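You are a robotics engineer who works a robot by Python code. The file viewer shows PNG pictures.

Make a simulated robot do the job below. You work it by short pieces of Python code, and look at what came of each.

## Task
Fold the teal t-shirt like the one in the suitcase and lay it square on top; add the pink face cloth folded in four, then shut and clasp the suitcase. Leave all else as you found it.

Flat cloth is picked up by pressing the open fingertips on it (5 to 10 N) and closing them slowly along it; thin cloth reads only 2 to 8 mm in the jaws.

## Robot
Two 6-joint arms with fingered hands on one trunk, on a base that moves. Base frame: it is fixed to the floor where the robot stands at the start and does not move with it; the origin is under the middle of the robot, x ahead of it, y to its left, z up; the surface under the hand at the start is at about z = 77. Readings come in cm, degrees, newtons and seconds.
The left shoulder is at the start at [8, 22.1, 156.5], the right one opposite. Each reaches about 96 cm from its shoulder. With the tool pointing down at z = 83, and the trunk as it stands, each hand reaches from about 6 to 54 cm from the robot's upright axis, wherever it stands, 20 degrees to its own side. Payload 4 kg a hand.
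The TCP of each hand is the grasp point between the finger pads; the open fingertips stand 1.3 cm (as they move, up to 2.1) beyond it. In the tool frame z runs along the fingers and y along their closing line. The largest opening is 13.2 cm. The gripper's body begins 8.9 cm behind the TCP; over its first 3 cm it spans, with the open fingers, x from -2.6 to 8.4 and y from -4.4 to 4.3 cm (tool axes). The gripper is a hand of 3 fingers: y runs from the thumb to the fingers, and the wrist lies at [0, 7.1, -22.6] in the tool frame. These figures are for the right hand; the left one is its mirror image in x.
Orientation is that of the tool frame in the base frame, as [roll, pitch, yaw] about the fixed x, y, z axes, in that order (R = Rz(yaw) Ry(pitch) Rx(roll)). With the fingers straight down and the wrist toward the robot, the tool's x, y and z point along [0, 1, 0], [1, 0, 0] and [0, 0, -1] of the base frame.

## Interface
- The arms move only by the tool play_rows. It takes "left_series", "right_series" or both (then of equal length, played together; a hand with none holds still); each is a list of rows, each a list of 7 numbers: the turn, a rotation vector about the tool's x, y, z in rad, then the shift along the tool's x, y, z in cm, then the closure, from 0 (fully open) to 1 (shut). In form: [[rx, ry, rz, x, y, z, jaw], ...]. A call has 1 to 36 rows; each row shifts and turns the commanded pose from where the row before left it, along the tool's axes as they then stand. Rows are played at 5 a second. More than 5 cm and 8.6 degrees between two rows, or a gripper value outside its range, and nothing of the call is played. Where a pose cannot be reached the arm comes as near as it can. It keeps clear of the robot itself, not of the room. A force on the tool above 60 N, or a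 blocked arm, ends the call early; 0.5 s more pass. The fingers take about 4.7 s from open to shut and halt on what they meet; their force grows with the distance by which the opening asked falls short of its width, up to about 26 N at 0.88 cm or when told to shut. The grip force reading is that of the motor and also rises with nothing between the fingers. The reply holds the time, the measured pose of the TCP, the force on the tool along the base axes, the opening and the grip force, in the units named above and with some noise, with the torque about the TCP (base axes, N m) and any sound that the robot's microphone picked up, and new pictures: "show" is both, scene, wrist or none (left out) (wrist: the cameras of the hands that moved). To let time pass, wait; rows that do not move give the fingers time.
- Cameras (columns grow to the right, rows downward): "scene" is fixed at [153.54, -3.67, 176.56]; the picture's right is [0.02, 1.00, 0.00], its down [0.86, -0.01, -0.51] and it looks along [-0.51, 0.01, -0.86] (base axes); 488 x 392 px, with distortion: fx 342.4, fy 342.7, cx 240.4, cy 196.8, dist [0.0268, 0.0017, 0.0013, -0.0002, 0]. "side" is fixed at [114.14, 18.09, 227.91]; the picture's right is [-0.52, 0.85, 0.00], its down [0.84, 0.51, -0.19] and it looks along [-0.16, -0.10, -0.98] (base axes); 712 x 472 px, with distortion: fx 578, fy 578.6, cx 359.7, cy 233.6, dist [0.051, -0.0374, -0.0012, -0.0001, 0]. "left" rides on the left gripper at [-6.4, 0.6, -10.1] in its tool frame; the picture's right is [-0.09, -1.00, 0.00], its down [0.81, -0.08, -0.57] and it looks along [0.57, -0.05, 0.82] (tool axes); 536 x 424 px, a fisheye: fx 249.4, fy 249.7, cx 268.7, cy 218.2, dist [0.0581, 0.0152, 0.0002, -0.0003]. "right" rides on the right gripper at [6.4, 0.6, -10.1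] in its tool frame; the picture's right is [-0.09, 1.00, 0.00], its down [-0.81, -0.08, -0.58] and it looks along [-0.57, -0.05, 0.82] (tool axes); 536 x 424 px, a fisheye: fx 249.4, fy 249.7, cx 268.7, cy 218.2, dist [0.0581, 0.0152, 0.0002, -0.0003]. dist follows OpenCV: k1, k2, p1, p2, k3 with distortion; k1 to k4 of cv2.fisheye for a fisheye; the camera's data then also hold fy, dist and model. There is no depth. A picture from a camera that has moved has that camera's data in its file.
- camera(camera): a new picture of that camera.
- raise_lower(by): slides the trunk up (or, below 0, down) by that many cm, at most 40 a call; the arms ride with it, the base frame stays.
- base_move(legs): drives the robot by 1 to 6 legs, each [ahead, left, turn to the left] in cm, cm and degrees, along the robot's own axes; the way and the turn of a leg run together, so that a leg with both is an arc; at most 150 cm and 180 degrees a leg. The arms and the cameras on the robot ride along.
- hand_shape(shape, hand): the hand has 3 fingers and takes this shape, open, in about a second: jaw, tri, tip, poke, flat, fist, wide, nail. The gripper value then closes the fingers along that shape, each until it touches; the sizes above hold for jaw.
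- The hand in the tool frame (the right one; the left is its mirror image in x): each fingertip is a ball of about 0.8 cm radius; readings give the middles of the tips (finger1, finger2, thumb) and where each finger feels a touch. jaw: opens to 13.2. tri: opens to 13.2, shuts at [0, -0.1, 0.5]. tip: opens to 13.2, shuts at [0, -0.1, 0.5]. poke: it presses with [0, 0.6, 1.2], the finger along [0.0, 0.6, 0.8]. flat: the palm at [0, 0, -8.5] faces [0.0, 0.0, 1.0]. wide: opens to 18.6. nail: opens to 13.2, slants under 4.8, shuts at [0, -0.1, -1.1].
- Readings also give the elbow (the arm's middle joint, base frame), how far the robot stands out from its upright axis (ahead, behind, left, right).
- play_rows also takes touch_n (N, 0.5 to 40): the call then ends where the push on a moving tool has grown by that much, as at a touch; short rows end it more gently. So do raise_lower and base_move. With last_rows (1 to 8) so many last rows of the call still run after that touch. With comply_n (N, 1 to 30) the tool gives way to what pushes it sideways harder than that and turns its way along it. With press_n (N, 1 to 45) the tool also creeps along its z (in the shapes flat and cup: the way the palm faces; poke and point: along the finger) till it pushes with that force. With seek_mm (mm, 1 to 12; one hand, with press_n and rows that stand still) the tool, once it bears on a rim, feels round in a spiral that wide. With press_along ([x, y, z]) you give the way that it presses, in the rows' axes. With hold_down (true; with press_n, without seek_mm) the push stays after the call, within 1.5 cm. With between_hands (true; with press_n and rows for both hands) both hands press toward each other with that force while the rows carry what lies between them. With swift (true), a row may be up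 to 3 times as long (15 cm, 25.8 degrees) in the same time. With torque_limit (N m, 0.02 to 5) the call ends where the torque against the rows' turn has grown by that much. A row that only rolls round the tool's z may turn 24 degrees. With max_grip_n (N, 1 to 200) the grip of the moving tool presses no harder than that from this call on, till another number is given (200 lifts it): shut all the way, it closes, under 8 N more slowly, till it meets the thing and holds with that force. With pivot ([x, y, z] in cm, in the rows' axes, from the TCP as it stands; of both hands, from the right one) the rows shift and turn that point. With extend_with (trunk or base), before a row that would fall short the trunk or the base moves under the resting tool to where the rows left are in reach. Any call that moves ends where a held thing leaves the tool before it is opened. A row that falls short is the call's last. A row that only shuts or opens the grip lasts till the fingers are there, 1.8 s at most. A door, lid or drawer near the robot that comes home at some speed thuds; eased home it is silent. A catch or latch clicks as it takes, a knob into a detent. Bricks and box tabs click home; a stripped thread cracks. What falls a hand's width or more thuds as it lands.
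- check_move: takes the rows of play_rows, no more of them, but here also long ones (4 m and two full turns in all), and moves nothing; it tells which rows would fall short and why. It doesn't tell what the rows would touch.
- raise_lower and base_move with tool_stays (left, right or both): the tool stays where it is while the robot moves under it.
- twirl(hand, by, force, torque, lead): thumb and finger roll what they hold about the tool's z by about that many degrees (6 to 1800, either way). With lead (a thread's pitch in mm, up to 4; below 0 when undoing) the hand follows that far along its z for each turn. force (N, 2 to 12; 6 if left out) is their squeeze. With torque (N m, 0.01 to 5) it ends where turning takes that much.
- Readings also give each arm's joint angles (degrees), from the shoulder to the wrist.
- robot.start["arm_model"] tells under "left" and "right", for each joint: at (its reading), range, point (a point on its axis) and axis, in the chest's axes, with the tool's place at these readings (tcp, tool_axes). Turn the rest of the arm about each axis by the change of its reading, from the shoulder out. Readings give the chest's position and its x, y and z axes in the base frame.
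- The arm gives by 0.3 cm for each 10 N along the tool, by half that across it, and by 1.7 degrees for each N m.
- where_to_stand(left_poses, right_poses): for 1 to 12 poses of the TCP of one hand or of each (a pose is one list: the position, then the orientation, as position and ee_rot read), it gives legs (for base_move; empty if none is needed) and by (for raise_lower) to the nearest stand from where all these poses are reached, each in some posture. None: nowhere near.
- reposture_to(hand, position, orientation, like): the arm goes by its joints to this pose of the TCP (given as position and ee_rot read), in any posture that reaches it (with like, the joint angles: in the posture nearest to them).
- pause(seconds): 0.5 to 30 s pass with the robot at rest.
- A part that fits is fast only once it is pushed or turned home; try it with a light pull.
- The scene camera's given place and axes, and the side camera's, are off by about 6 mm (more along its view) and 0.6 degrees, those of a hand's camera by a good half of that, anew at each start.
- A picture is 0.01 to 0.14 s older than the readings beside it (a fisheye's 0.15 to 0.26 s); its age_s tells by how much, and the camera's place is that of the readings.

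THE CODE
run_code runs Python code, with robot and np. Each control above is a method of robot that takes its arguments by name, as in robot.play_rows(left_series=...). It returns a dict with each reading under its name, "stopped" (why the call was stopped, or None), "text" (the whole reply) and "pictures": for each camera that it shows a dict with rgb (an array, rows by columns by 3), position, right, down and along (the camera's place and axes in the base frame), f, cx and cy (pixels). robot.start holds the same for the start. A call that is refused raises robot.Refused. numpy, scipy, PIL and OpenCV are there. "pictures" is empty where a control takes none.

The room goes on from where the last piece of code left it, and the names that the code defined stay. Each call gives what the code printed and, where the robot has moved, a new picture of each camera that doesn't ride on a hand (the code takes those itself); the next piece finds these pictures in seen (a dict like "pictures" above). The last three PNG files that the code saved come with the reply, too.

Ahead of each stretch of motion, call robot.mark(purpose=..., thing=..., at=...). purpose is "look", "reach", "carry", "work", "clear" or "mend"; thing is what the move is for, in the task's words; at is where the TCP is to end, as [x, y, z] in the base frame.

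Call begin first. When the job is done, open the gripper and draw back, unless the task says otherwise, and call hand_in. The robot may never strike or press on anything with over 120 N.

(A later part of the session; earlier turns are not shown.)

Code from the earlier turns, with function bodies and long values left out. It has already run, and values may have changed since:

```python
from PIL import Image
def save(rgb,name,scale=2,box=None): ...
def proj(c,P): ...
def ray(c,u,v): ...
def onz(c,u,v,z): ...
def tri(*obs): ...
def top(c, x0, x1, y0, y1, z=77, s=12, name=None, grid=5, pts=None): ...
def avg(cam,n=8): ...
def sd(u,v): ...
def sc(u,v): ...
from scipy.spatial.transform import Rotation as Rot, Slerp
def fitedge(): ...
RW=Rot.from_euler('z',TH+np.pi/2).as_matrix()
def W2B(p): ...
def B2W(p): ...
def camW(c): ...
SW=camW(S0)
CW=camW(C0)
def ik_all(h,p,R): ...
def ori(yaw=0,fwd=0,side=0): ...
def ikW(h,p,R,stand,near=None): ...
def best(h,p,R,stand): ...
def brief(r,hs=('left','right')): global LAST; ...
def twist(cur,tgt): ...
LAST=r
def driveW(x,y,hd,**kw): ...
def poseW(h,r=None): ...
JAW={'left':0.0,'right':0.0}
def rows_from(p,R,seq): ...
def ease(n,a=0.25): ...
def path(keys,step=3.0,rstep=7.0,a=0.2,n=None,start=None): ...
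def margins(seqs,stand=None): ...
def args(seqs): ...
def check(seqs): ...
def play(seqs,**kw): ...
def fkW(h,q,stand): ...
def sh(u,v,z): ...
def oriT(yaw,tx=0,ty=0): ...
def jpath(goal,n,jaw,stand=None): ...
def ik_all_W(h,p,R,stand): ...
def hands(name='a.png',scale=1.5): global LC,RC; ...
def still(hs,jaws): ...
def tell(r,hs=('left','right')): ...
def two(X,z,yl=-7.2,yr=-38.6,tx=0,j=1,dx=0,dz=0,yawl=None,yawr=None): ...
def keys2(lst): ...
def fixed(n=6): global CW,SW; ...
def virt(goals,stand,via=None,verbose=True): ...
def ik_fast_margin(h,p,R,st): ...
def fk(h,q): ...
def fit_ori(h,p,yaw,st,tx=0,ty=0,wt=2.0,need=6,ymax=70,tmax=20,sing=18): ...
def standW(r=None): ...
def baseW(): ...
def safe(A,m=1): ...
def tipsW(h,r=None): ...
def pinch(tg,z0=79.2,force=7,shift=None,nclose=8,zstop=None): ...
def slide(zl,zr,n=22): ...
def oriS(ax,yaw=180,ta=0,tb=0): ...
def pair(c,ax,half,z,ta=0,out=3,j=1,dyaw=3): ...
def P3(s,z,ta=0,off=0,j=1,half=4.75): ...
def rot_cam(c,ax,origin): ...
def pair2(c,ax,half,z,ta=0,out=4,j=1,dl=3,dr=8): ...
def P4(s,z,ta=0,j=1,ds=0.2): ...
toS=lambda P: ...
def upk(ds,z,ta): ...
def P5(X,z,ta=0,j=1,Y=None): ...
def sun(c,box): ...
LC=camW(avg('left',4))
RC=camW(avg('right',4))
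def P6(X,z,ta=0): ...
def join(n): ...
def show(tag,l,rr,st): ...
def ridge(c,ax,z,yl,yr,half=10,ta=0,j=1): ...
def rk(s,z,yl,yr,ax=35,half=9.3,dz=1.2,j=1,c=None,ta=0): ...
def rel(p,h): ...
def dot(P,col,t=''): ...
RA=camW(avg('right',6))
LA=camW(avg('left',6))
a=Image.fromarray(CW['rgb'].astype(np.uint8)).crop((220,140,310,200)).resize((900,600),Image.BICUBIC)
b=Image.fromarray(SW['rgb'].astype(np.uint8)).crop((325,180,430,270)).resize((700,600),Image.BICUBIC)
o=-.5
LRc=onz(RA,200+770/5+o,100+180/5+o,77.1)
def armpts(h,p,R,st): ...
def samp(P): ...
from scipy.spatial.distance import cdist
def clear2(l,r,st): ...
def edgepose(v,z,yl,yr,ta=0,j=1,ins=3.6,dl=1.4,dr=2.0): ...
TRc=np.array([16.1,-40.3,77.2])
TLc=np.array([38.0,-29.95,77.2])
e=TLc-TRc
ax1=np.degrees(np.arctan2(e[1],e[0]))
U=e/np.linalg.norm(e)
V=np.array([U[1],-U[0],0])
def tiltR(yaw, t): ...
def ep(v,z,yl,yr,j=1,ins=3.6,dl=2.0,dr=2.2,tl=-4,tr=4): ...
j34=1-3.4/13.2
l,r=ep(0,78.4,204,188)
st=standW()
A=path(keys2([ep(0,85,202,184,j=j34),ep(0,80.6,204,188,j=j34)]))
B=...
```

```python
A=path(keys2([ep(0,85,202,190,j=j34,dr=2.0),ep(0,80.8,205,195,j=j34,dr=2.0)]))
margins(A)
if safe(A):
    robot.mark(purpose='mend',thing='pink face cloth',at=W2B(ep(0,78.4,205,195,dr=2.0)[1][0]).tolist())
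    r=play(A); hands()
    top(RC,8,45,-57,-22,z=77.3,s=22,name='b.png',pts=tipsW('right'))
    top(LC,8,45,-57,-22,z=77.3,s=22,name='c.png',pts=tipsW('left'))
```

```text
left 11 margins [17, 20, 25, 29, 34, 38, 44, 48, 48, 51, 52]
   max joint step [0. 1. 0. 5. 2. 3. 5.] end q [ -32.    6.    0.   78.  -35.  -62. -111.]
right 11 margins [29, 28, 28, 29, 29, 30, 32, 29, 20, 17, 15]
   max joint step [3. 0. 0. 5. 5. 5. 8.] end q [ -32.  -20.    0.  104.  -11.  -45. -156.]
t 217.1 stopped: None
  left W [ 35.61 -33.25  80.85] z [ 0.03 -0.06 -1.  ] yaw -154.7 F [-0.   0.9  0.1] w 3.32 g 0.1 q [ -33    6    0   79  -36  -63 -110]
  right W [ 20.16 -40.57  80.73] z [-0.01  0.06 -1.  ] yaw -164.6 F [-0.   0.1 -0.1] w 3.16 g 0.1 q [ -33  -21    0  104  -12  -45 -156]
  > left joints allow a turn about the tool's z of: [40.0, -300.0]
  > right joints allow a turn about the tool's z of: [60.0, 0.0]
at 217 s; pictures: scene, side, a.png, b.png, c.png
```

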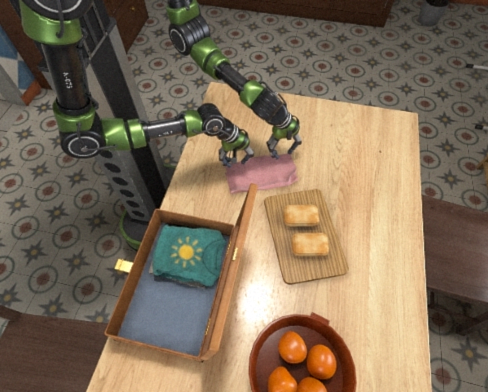

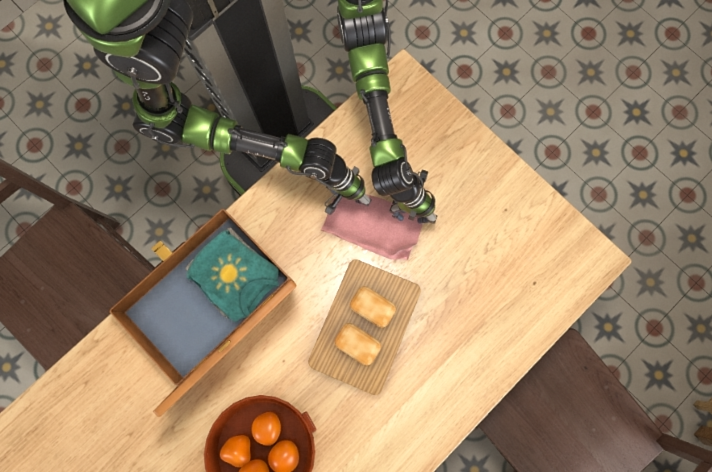

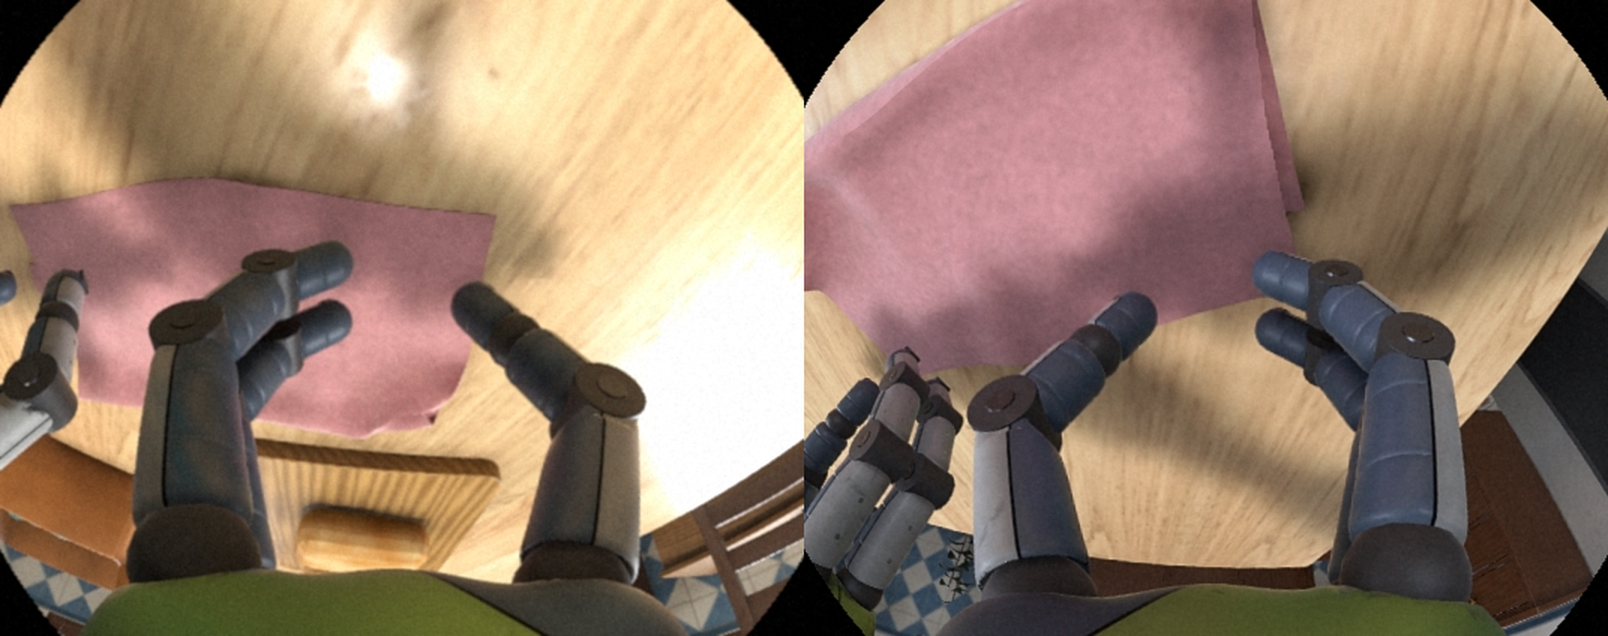

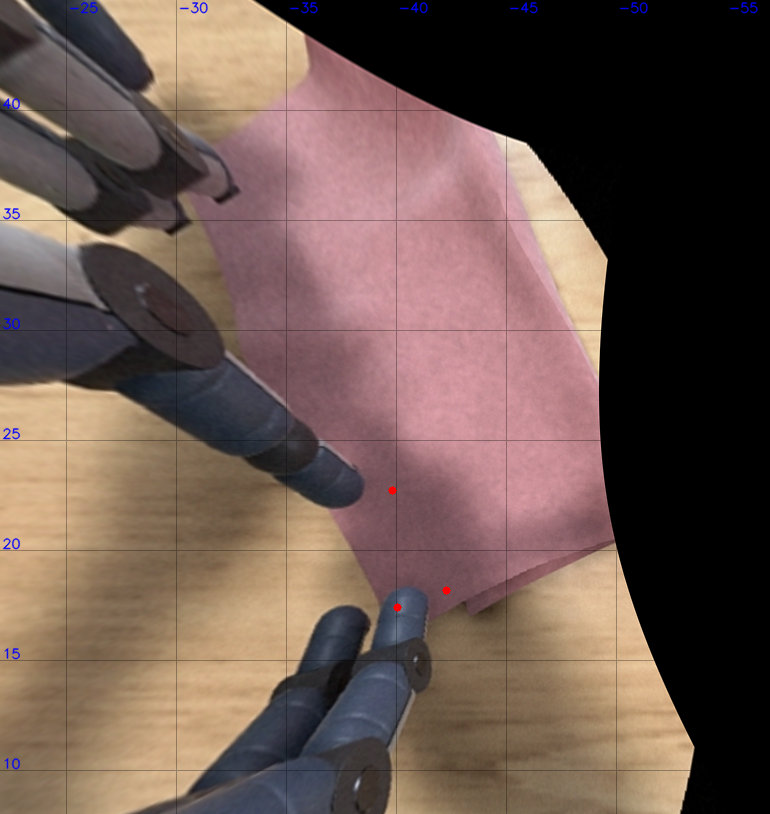

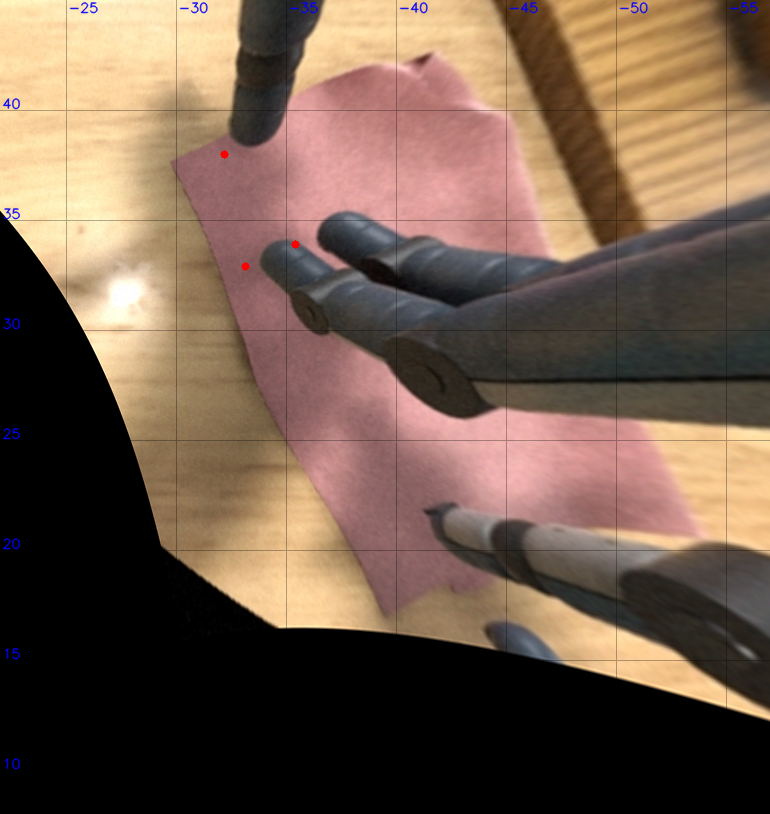

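```python
l=ep(0,78.4,205,195,ins=4.1,dr=2.0)[0]; r_=ep(0,78.4,205,195,ins=3.8,dr=1.9)[1]
r=pinch({'left':(l[0][0],l[0][1],l[1]),'right':(r_[0][0],r_[0][1],r_[1])},z0=79.2,force=7,shift={'left':1.2,'right':-1.2},nclose=8)
hands()
```

```text
t 219.1 stopped: stopped in row 7 (left hand): the force on the tool changed by as much as was asked; the commanded pose now lies on the row's line, as far along as the tool got
  left W [ 35.18 -33.54  78.63] z [ 0.03 -0.06 -1.  ] yaw -155.2 F [-0.4  0.5  1.8] w 3.36 g 0.0 q [ -33    7    0   74  -37  -60 -108]
  right W [ 20.43 -40.38  78.62] z [-0.02  0.07 -1.  ] yaw -165.0 F [-0.9  0.4  1.2] w 3.24 g 0.1 q [ -32  -20    0  100  -12  -41 -155]
  > left joints allow a turn about the tool's z of: [40.0, -300.0]
  > right joints allow a turn about the tool's z of: [60.0, 0.0]
  > stopped in row 7 (left hand): the force on the tool changed by as much as was asked; the commanded pose now lies on the row's line, as far along as the tool got
t 222.1 stopped: stopped in row 13 (right hand): the held thing left the tool; the commanded pose is now the measured one
  left W [ 34.44 -33.99  78.34] z [ 0.03 -0.06 -1.  ] yaw -155.3 F [-1.1 -0.2  3. ] w 0.8 g 25.9 q [ -34    6    0   74  -38  -60 -106]
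  right W [ 21.47 -40.04  78.39] z [-0.01  0.08 -1.  ] yaw -165.0 F [0.4 0.2 6.3] w 0.0 g 0.0 q [ -32  -18    0   98  -11  -41 -156]
  > stopped in row 13 (right hand): the held thing left the tool; the commanded pose is now the measured one
   left {'fingertips': [[-1.2, 0.51, 0.23], [1.22, 0.63, 0.3], [0.04, -0.42, -0.01]]}
   right {'fingertips': [[1.22, 0.28, 0.31], [-1.22, 0.41, 0.44], [0.02, -0.48, 0.29]]}
at 222 s; pictures: scene, side, a.png
```

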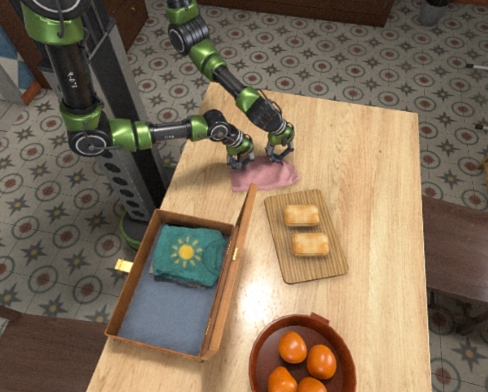

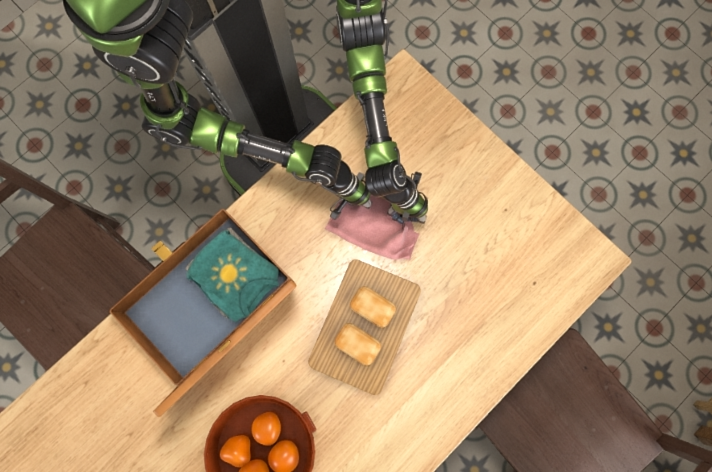

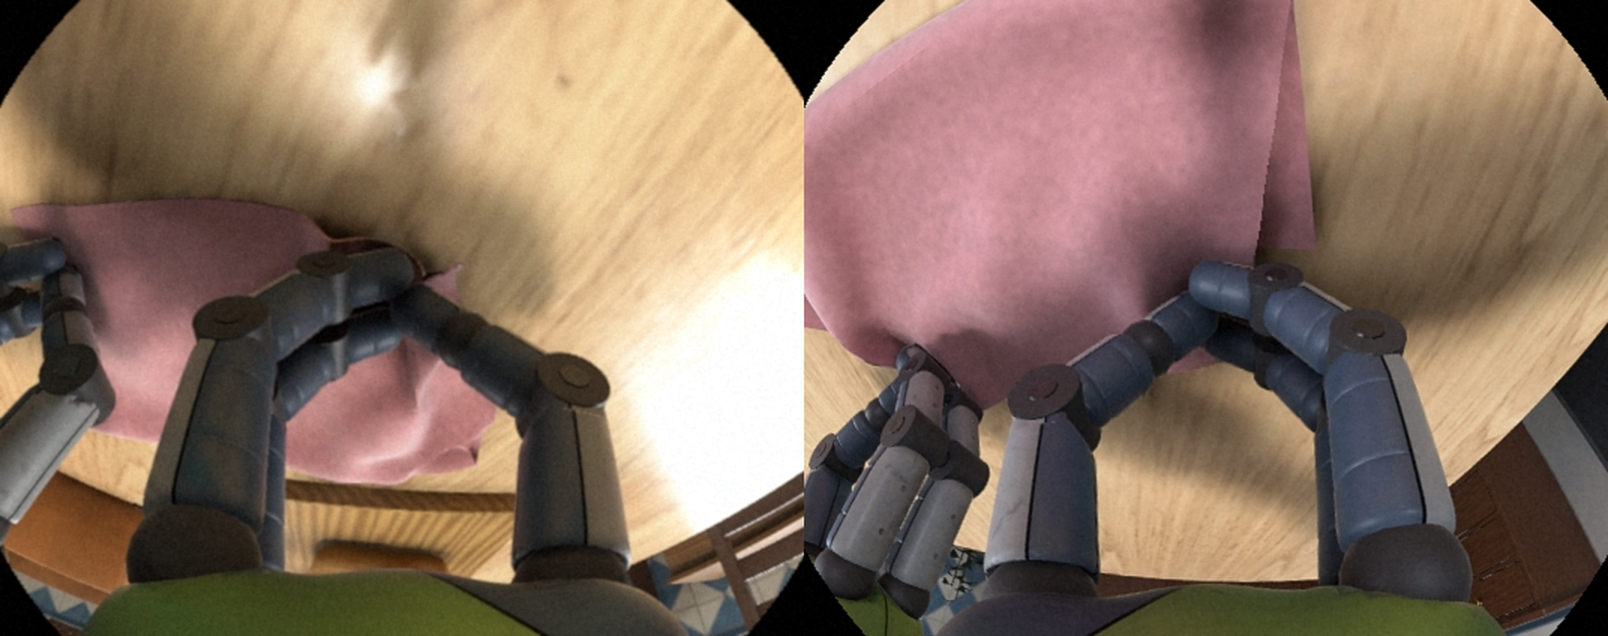

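```python
print(LAST['text'])
top(RC,8,45,-57,-22,z=77.3,s=22,name='b.png',pts=tipsW('right'))
top(LC,8,45,-57,-22,z=77.3,s=22,name='c.png',pts=tipsW('left'))
print(tipsW('right'),tipsW('left'))
```

```text
clock: 222.1
left_position: [78.72, 11.04, 78.34]
left_ee_rot: [-179.8, -3.9, 10.9]
left_ft_force: [-0.1, -1.1, 3.0]
left_wrist_torque: [0.02, 0.02, 0.01]
left_gripper_width: 0.8
left_grip_force: 25.9
left_shape: jaw
left_fingertips: [[-1.2, 0.51, 0.23], [1.22, 0.63, 0.3], [0.04, -0.42, -0.01]]
left_joint angles: [-34.4, 6.2, 0.0, 74.0, -37.5, -60.0, -106.0]
left_elbow: [53.9, -18.4, 110.4]
right_position: [81.51, -3.0, 78.39]
right_ee_rot: [-179.7, 4.4, 1.2]
right_ft_force: [-0.1, 0.4, 6.3]
right_wrist_torque: [0.06, -0.11, -0.03]
right_gripper_width: 0.0
right_grip_force: 0.0
right_shape: jaw
right_fingertips: [[1.22, 0.28, 0.31], [-1.22, 0.41, 0.44], [0.02, -0.48, 0.29]]
right_joint angles: [-31.5, -18.0, 0.0, 98.1, -11.3, -40.7, -156.0]
right_elbow: [93.3, -41.7, 110.5]
left joints allow a turn about the tool's z of: [40.0, -300.0]
right joints allow a turn about the tool's z of: [50.0, 0.0]
trunk travel left (down, up): [-72.6, 11.4]
robot x, y, heading: [68.1, -36.5, 76.1]
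stands out: [54.0, 29.0, 32.0, 33.0]
chest position: [67.66, -36.51, 147.3]
chest axes: [[0.2397, 0.9708, -0.0007], [-0.9708, 0.2397, 0.0004], [0.0006, 0.0006, 1.0]]
stopped in row 13 (right hand): the held thing left the tool; the commanded pose is now the measured one
[[ 21.51143127 -41.26811537  77.98585892]
 [ 20.75426808 -38.94198849  78.0427596 ]
 [ 21.93623233 -39.91752485  78.10183014]] [[ 33.484593   -33.12512962  78.02713956]
 [ 34.38669263 -35.37302105  78.12148118]
 [ 34.83878127 -33.84577635  78.35416007]]
at 222 s; pictures: b.png, c.png
```

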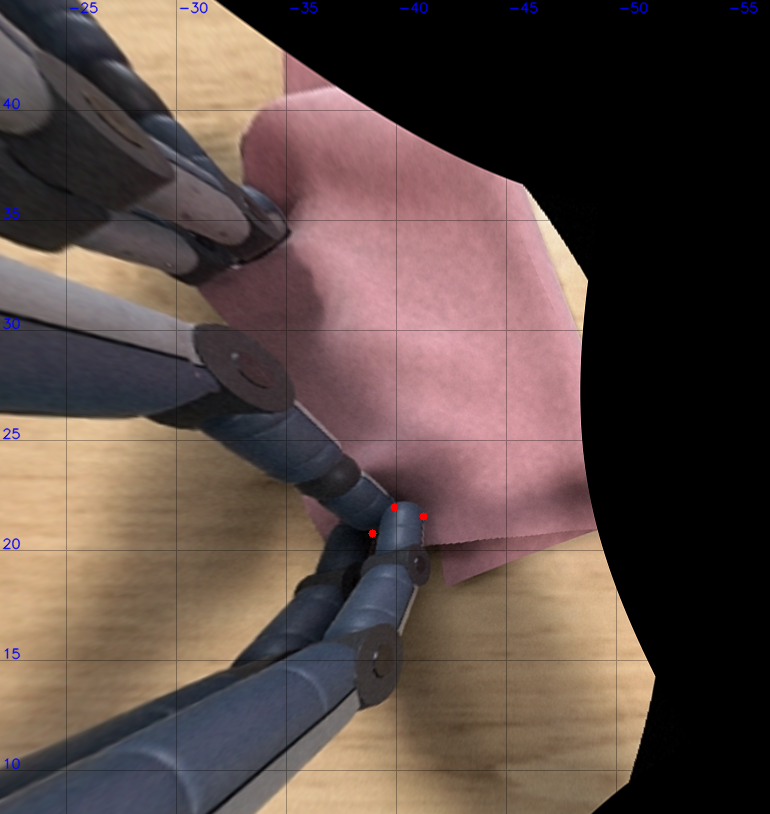

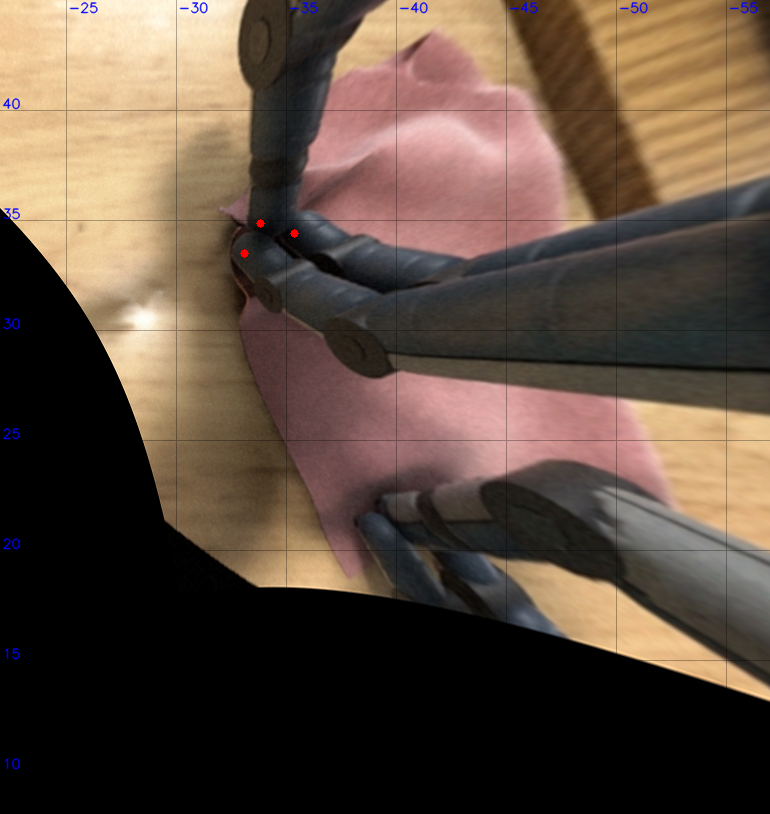

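```python
pl,Rl=poseW('left'); pr,Rr=poseW('right')
j42=1-4.2/13.2
def tR(yaw,fwd,t): return ori(yaw,fwd)@Rot.from_euler('y',-t,degrees=True).as_matrix()
R2=tR(196,2.2,2)
tgt=np.array([19.3,-37.6,0])+4.4*U+2.2*V; tgt[2]=79.7; print(tgt)
kl=[(pl+1.6*U+[0,0,.7],Rl,1),(pl+2.5*U+[0,0,.8],Rl,1)]
kr=[(pr+[0.3,0.3,1.1],Rr,0.93),(tgt,R2,j42)]
A=path({'left':kl,'right':kr},step=1.5,a=0.1)
print(clear2(kl[-1],kr[-1],standW())); margins(A); check(A)
```

```text
[ 24.21814206 -37.7089893   79.7       ]
(56, 15, np.float64(10.8), np.float64(28.1))
left 7 margins [55, 55, 55, 56, 56, 56, 56]
   max joint step [1. 0. 0. 0. 0. 0. 1.] end q [ -31.    8.    0.   73.  -36.  -59. -110.]
right 7 margins [15, 15, 15, 15, 15, 15, 15]
   max joint step [0. 1. 0. 1. 0. 1. 0.] end q [ -33.  -11.    0.   96.  -12.  -48. -157.]
n 7 max step [(np.float64(1.23), np.float64(0.0)), (np.float64(0.83), np.float64(0.7))]
every row is in reach
left fingertips at the last pose, as now bent (base frame): [[77.2, 12.7, 78.7], [79.6, 13.0, 78.8], [78.2, 14.0, 79.0]]
right fingertips at the last pose, as now bent (base frame): [[81.1, -0.2, 79.0], [78.7, -0.5, 78.9], [79.8, 0.6, 79.1]]
at 222 s; pictures: scene, side
```

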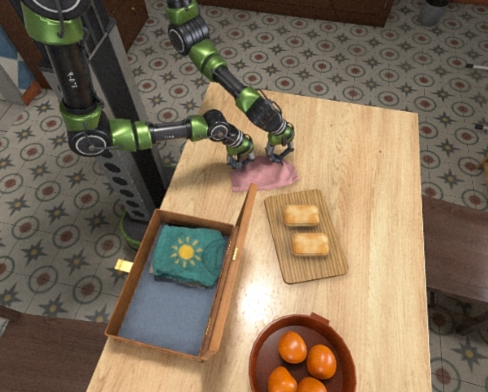

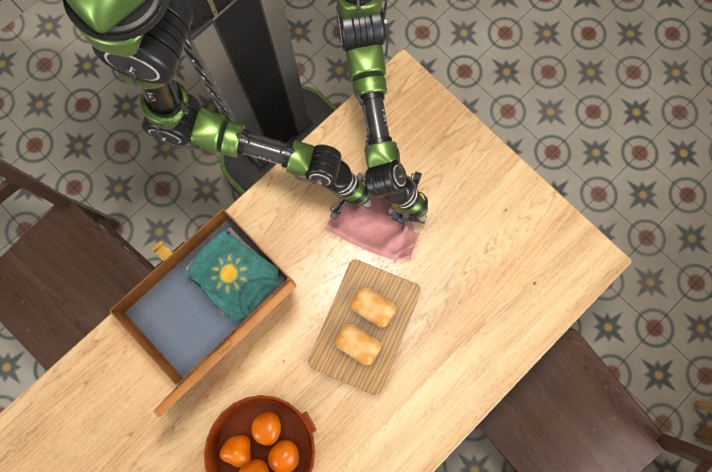

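```python
Rl2=tR(205,6,-9)
kl=[(pl+1.6*U+[0,0,.7],tR(205,3,-6),1),(pl+2.5*U+[0,0,.9],Rl2,1)]
A=path({'left':kl,'right':kr},step=1.5,a=0.1)
print(clear2(kl[-1],kr[-1],standW()))
if safe(A):
    robot.mark(purpose='mend',thing='pink face cloth',at=W2B(tgt).tolist())
    r=play(A); hands()
    top(RC,8,45,-57,-22,z=77.3,s=22,name='b.png',pts=tipsW('right'))
    top(LC,8,45,-57,-22,z=77.3,s=22,name='c.png',pts=tipsW('right'))
    print(tipsW('right'),LAST['right_wrist_torque'],LAST['right_ft_force'],LAST['left_fingertips'])
```

```text
(57, 15, np.float64(13.4), np.float64(28.1))
t 224.3 stopped: None
  left W [ 36.71 -32.91  79.14] z [-0.03 -0.18 -0.98] yaw -155.1 F [-0.2  1.  -0.1] w 0.72 g 25.9 q [ -27    7    0   75  -26  -57 -114]
  right W [ 24.04 -37.72  79.45] z [-0.05  0.02 -1.  ] yaw -164.1 F [-0.3 -0.1 -0.4] w 4.0 g 0.1 q [ -34  -12    0   95  -13  -48 -156]
  > left joints allow a turn about the tool's z of: [40.0, -310.0]
  > right joints allow a turn about the tool's z of: [40.0, -10.0]
[[ 21.55267553 -39.61009271  79.01555104]
 [ 20.87887866 -37.37110978  79.12068531]
 [ 26.94071334 -36.90778852  78.93308553]] [0.07, -0.02, -0.01] [0.0, -0.3, -0.4] [[-1.2, 0.51, 0.23], [1.22, 0.63, 0.3], [-0.02, -0.39, 0.0]]
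at 224 s; pictures: scene, side, a.png, b.png, c.png
```

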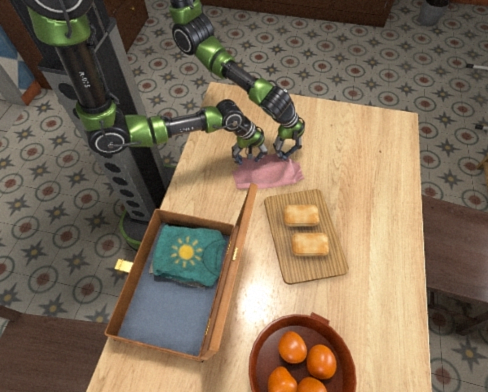

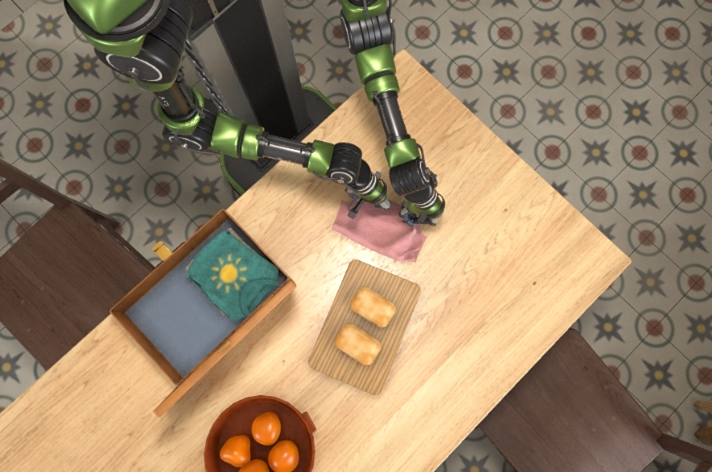

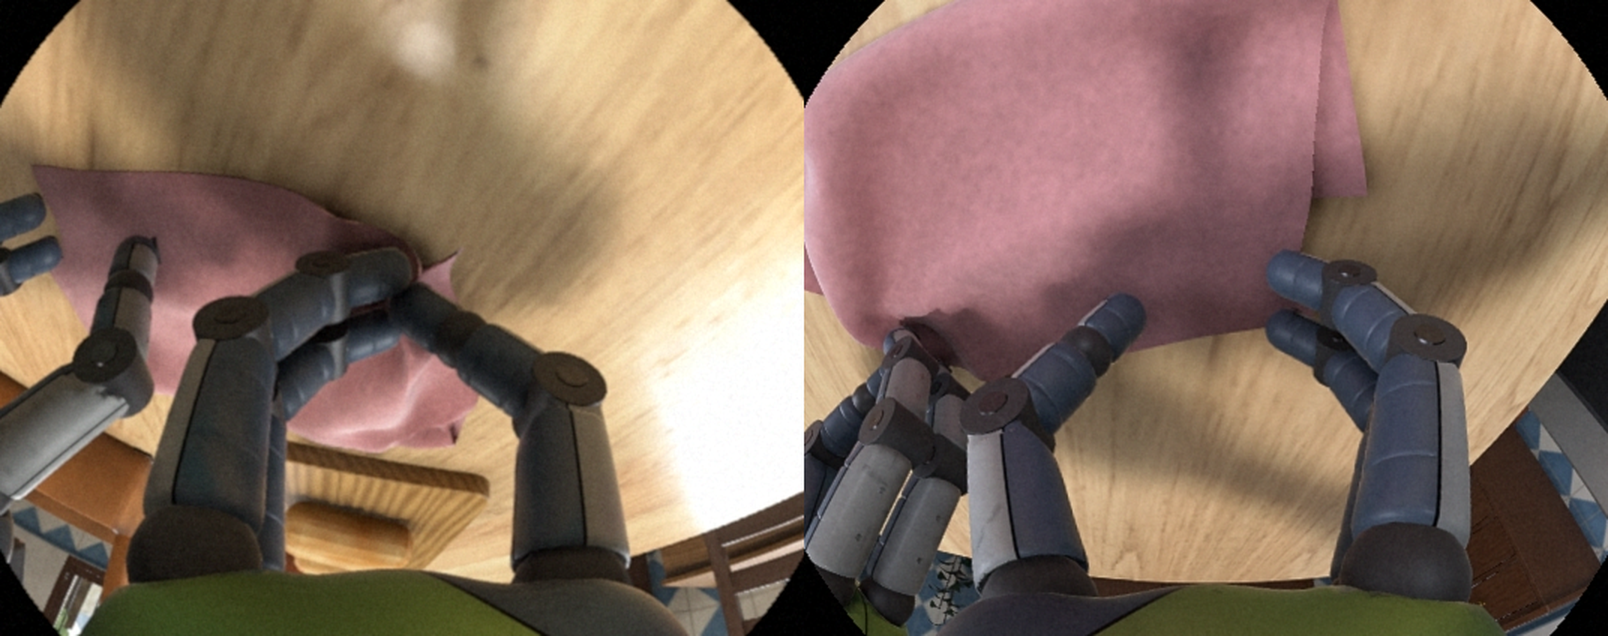

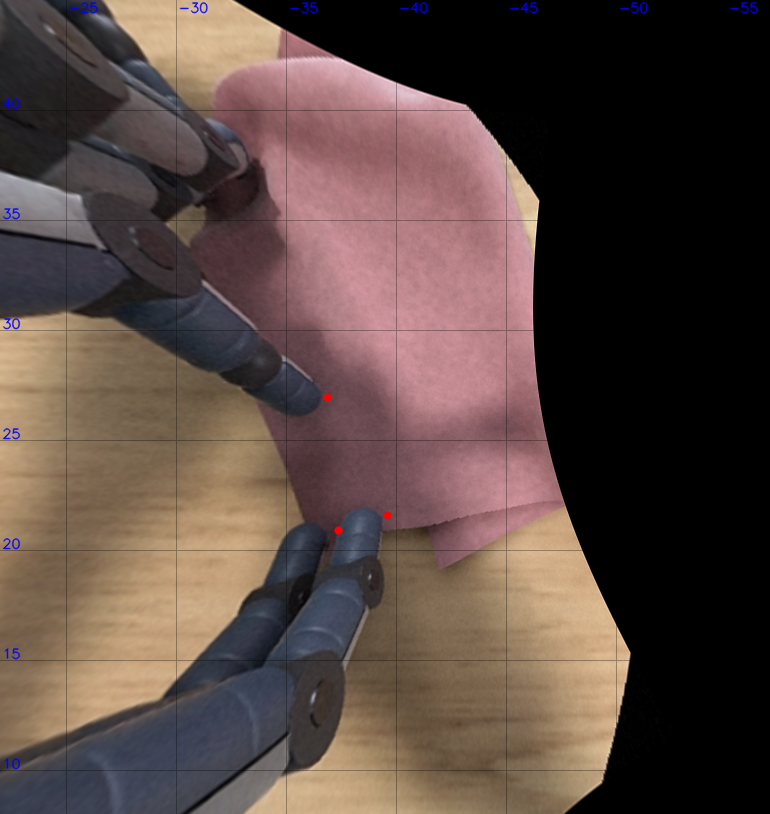

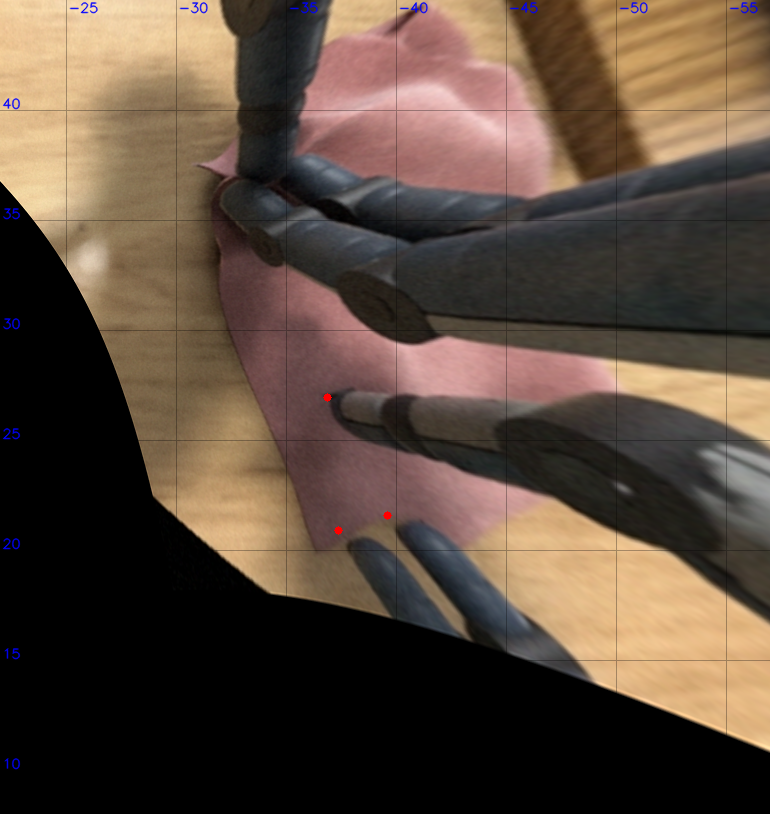

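```python
t0=np.array(LAST['right_wrist_torque']); p,_=poseW('right')
seq=[(np.array([24.6,-36.8,79.3]),R2,j42)]+[(np.array([24.6,-36.8,z]),R2,j42) for z in np.arange(79.0,77.5,-.3)]
r=play({'right':seq},touch_n=3.5)
r=robot.play_rows(**still(['right'],[j42]*4),press_n=8); tell(r,('right',))
F=np.array(r['right_ft_force']); T=np.array(r['right_wrist_torque'])-t0
rb=np.array([-T[1],T[0],0])/F[2]*100; Rr=poseW('right')[1]
print('load centre in tool',(Rr.T@(RW.T@rb)).round(2),F,T); print(tipsW('right'))
hands()
```

```text
t 226.1 stopped: stopped in row 6 (right hand): the force on the tool changed by as much as was asked; the commanded pose now lies on the row's line, as far along as the tool got
  right W [ 24.63 -36.85  78.64] z [-0.05  0.02 -1.  ] yaw -164.1 F [-0.6 -0.   0.3] w 4.12 g 0.0 q [ -35  -10    0   92  -14  -47 -154]
  > right joints allow a turn about the tool's z of: [30.0, -10.0]
  > stopped in row 6 (right hand): the force on the tool changed by as much as was asked; the commanded pose now lies on the row's line, as far along as the tool got
t 227.5 stopped: None
  right W [ 24.77 -36.76  78.53] z [-0.04  0.02 -1.  ] yaw -164.1 F [-0.  -0.3  8.5] w 4.12 g 0.0 q [ -35  -10    0   92  -14  -46 -154]
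   right {'fingertips': [[1.2, 2.89, 0.54], [-1.19, 2.93, 0.49], [0.0, -2.88, 0.45]], 'touch': [None, None, [0.51, -3.11, 1.42]]}
load centre in tool [ 0.66 -2.09 -0.09] [ 0.3 -0.1  8.5] [ 0.18 -0.05 -0.02]
[[ 22.30099687 -38.6933634   78.04357217]
 [ 21.61404782 -36.40680379  78.16985037]
 [ 27.52561949 -35.96546105  77.99002564]]
at 228 s; pictures: scene, side, a.png
```

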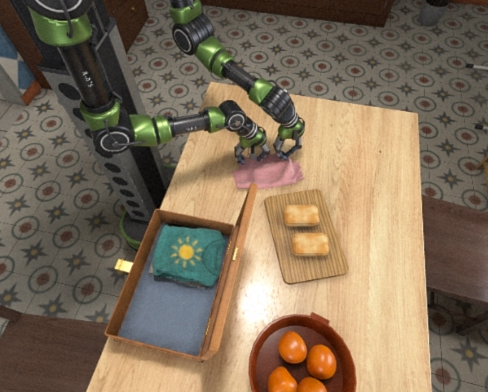

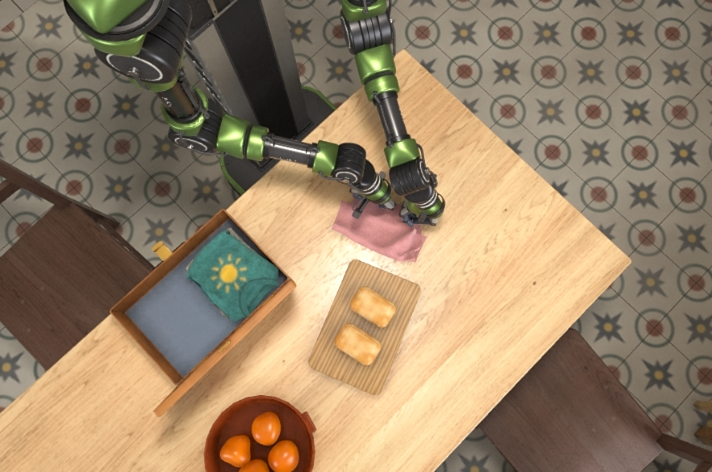

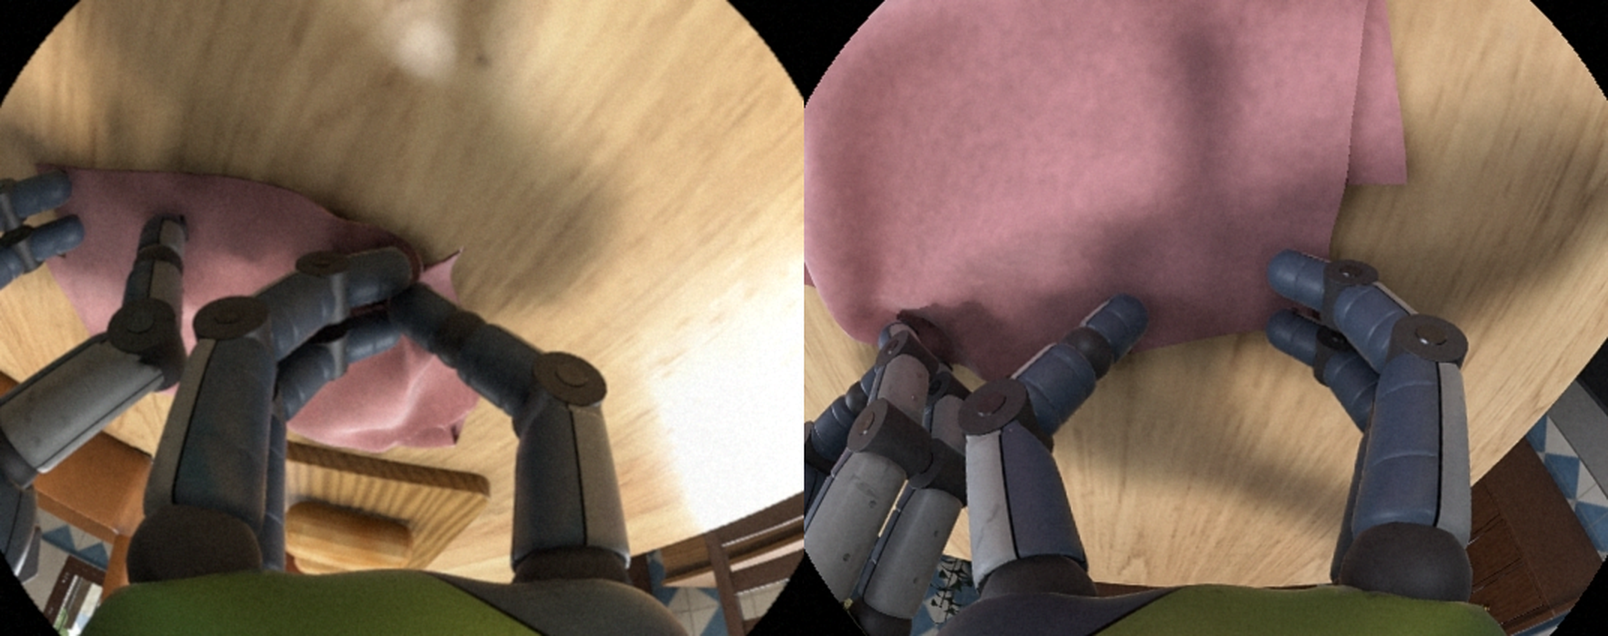

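```python
rows=[[np.radians(.35),np.radians(.5),0,0,0,0,j42]]*2+[[0,0,0,0,0,0,j42]]*2
r=robot.play_rows(right_series=[[float(x) for x in w] for w in rows],press_n=9); tell(r,('right',))
F=np.array(r['right_ft_force']); T=np.array(r['right_wrist_torque'])-t0
rb=np.array([-T[1],T[0],0])/F[2]*100; Rr=poseW('right')[1]; lc=Rr.T@(RW.T@rb)
print('load centre in tool',lc.round(2),F,T)
if -1.9<lc[1]<1.9:
    n=10
    rows=[[-np.radians(.1),0,0,0,-1.5/n,0,float(j)] for j in np.linspace(j42,1,n+1)[1:]]+[[0,0,0,0,0,0,1]]*2
    r=robot.play_rows(right_series=[[float(x) for x in w] for w in rows],press_n=9); tell(r,('right',)); JAW['right']=1
hands()
```

```text
t 228.5 stopped: None
  right W [ 24.69 -36.77  78.52] z [-0.03  0.01 -1.  ] yaw -164.2 F [-1.4 -1.2  8.5] w 4.08 g 0.1 q [ -35  -10    0   92  -16  -46 -153]
   right {'fingertips': [[1.2, 2.89, 0.54], [-1.19, 2.93, 0.49], [0.01, -2.96, 0.42]], 'touch': [None, None, [0.48, -3.16, 1.36]]}
load centre in tool [ 0.44 -2.57 -0.06] [ 0.8 -1.6  8.5] [ 0.22 -0.03 -0.02]
at 229 s; pictures: scene, side, a.png
```

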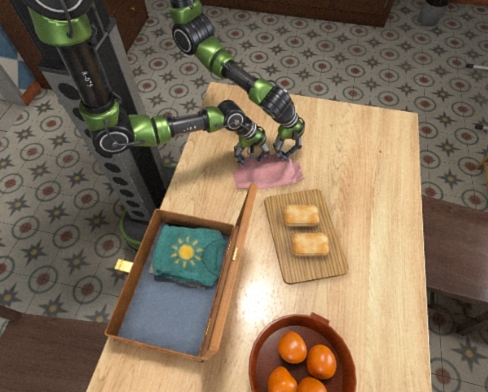

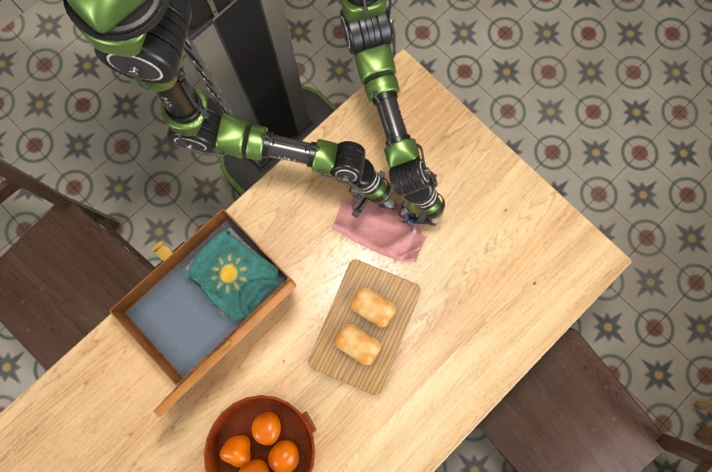

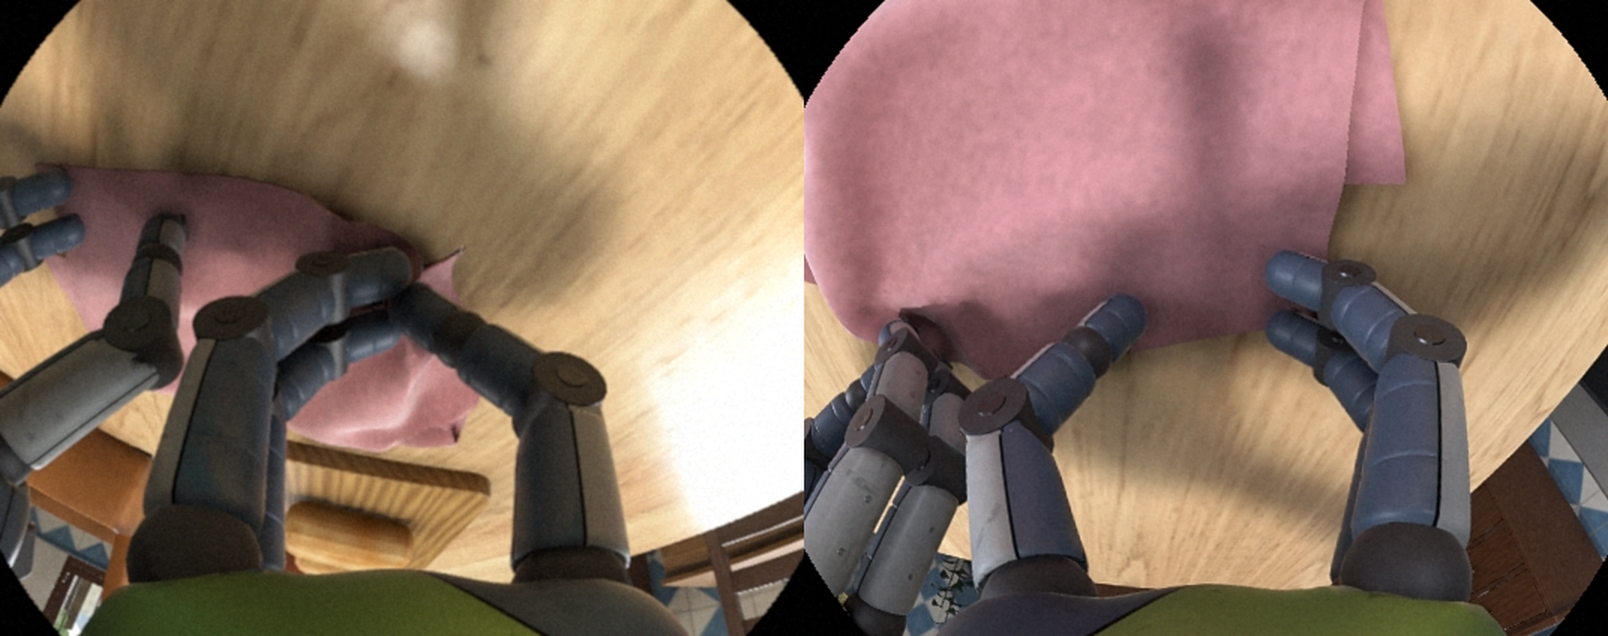

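```python
def loadc(r,h,t0):
    F=np.array(r[h+'_ft_force']); T=(np.array(r[h+'_wrist_torque'])-t0)*100
    T=T-np.cross([0,0,-1.35],F)
    return (poseW(h)[1].T@(RW.T@np.array([-T[1],T[0],0])/F[2]))
rows=[[np.radians(.4),np.radians(.2),0,0,0,0,j42]]*2+[[0,0,0,0,0,0,j42]]*2
r=robot.play_rows(right_series=[[float(x) for x in w] for w in rows],press_n=9); tell(r,('right',))
lc=loadc(r,'right',t0); print('load centre',lc.round(2))
if -1.9<lc[1]<1.9:
    n=10
    rows=[[-np.radians(.08),0,0,0,-1.5/n,0,float(j)] for j in np.linspace(j42,1,n+1)[1:]]+[[0,0,0,0,0,0,1]]*2
    r=robot.play_rows(right_series=[[float(x) for x in w] for w in rows],press_n=9); tell(r,('right',)); JAW['right']=1
hands()
```

```text
t 229.5 stopped: None
  right W [ 24.68 -36.79  78.51] z [-0.01  0.01 -1.  ] yaw -163.9 F [-1.6  0.   7.6] w 4.12 g 0.1 q [ -36  -10    0   92  -16  -45 -152]
   right {'fingertips': [[1.2, 2.89, 0.54], [-1.19, 2.93, 0.49], [0.01, -2.96, 0.42]], 'touch': [None, None, [0.46, -3.25, 1.59]]}
load centre [ 0.79 -1.42 -0.03]
t 232.1 stopped: None
  right W [ 25.98 -36.31  78.16] z [-0.03  0.01 -1.  ] yaw -163.8 F [-3.1 -0.4  9.3] w 1.16 g 26.6 q [ -35   -8    0   90  -15  -45 -154]
   right {'fingertips': [[1.23, 0.87, 0.14], [-1.11, 0.61, 0.17], [-0.08, -0.64, -0.05]]}
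at 232 s; pictures: scene, side, a.png
```

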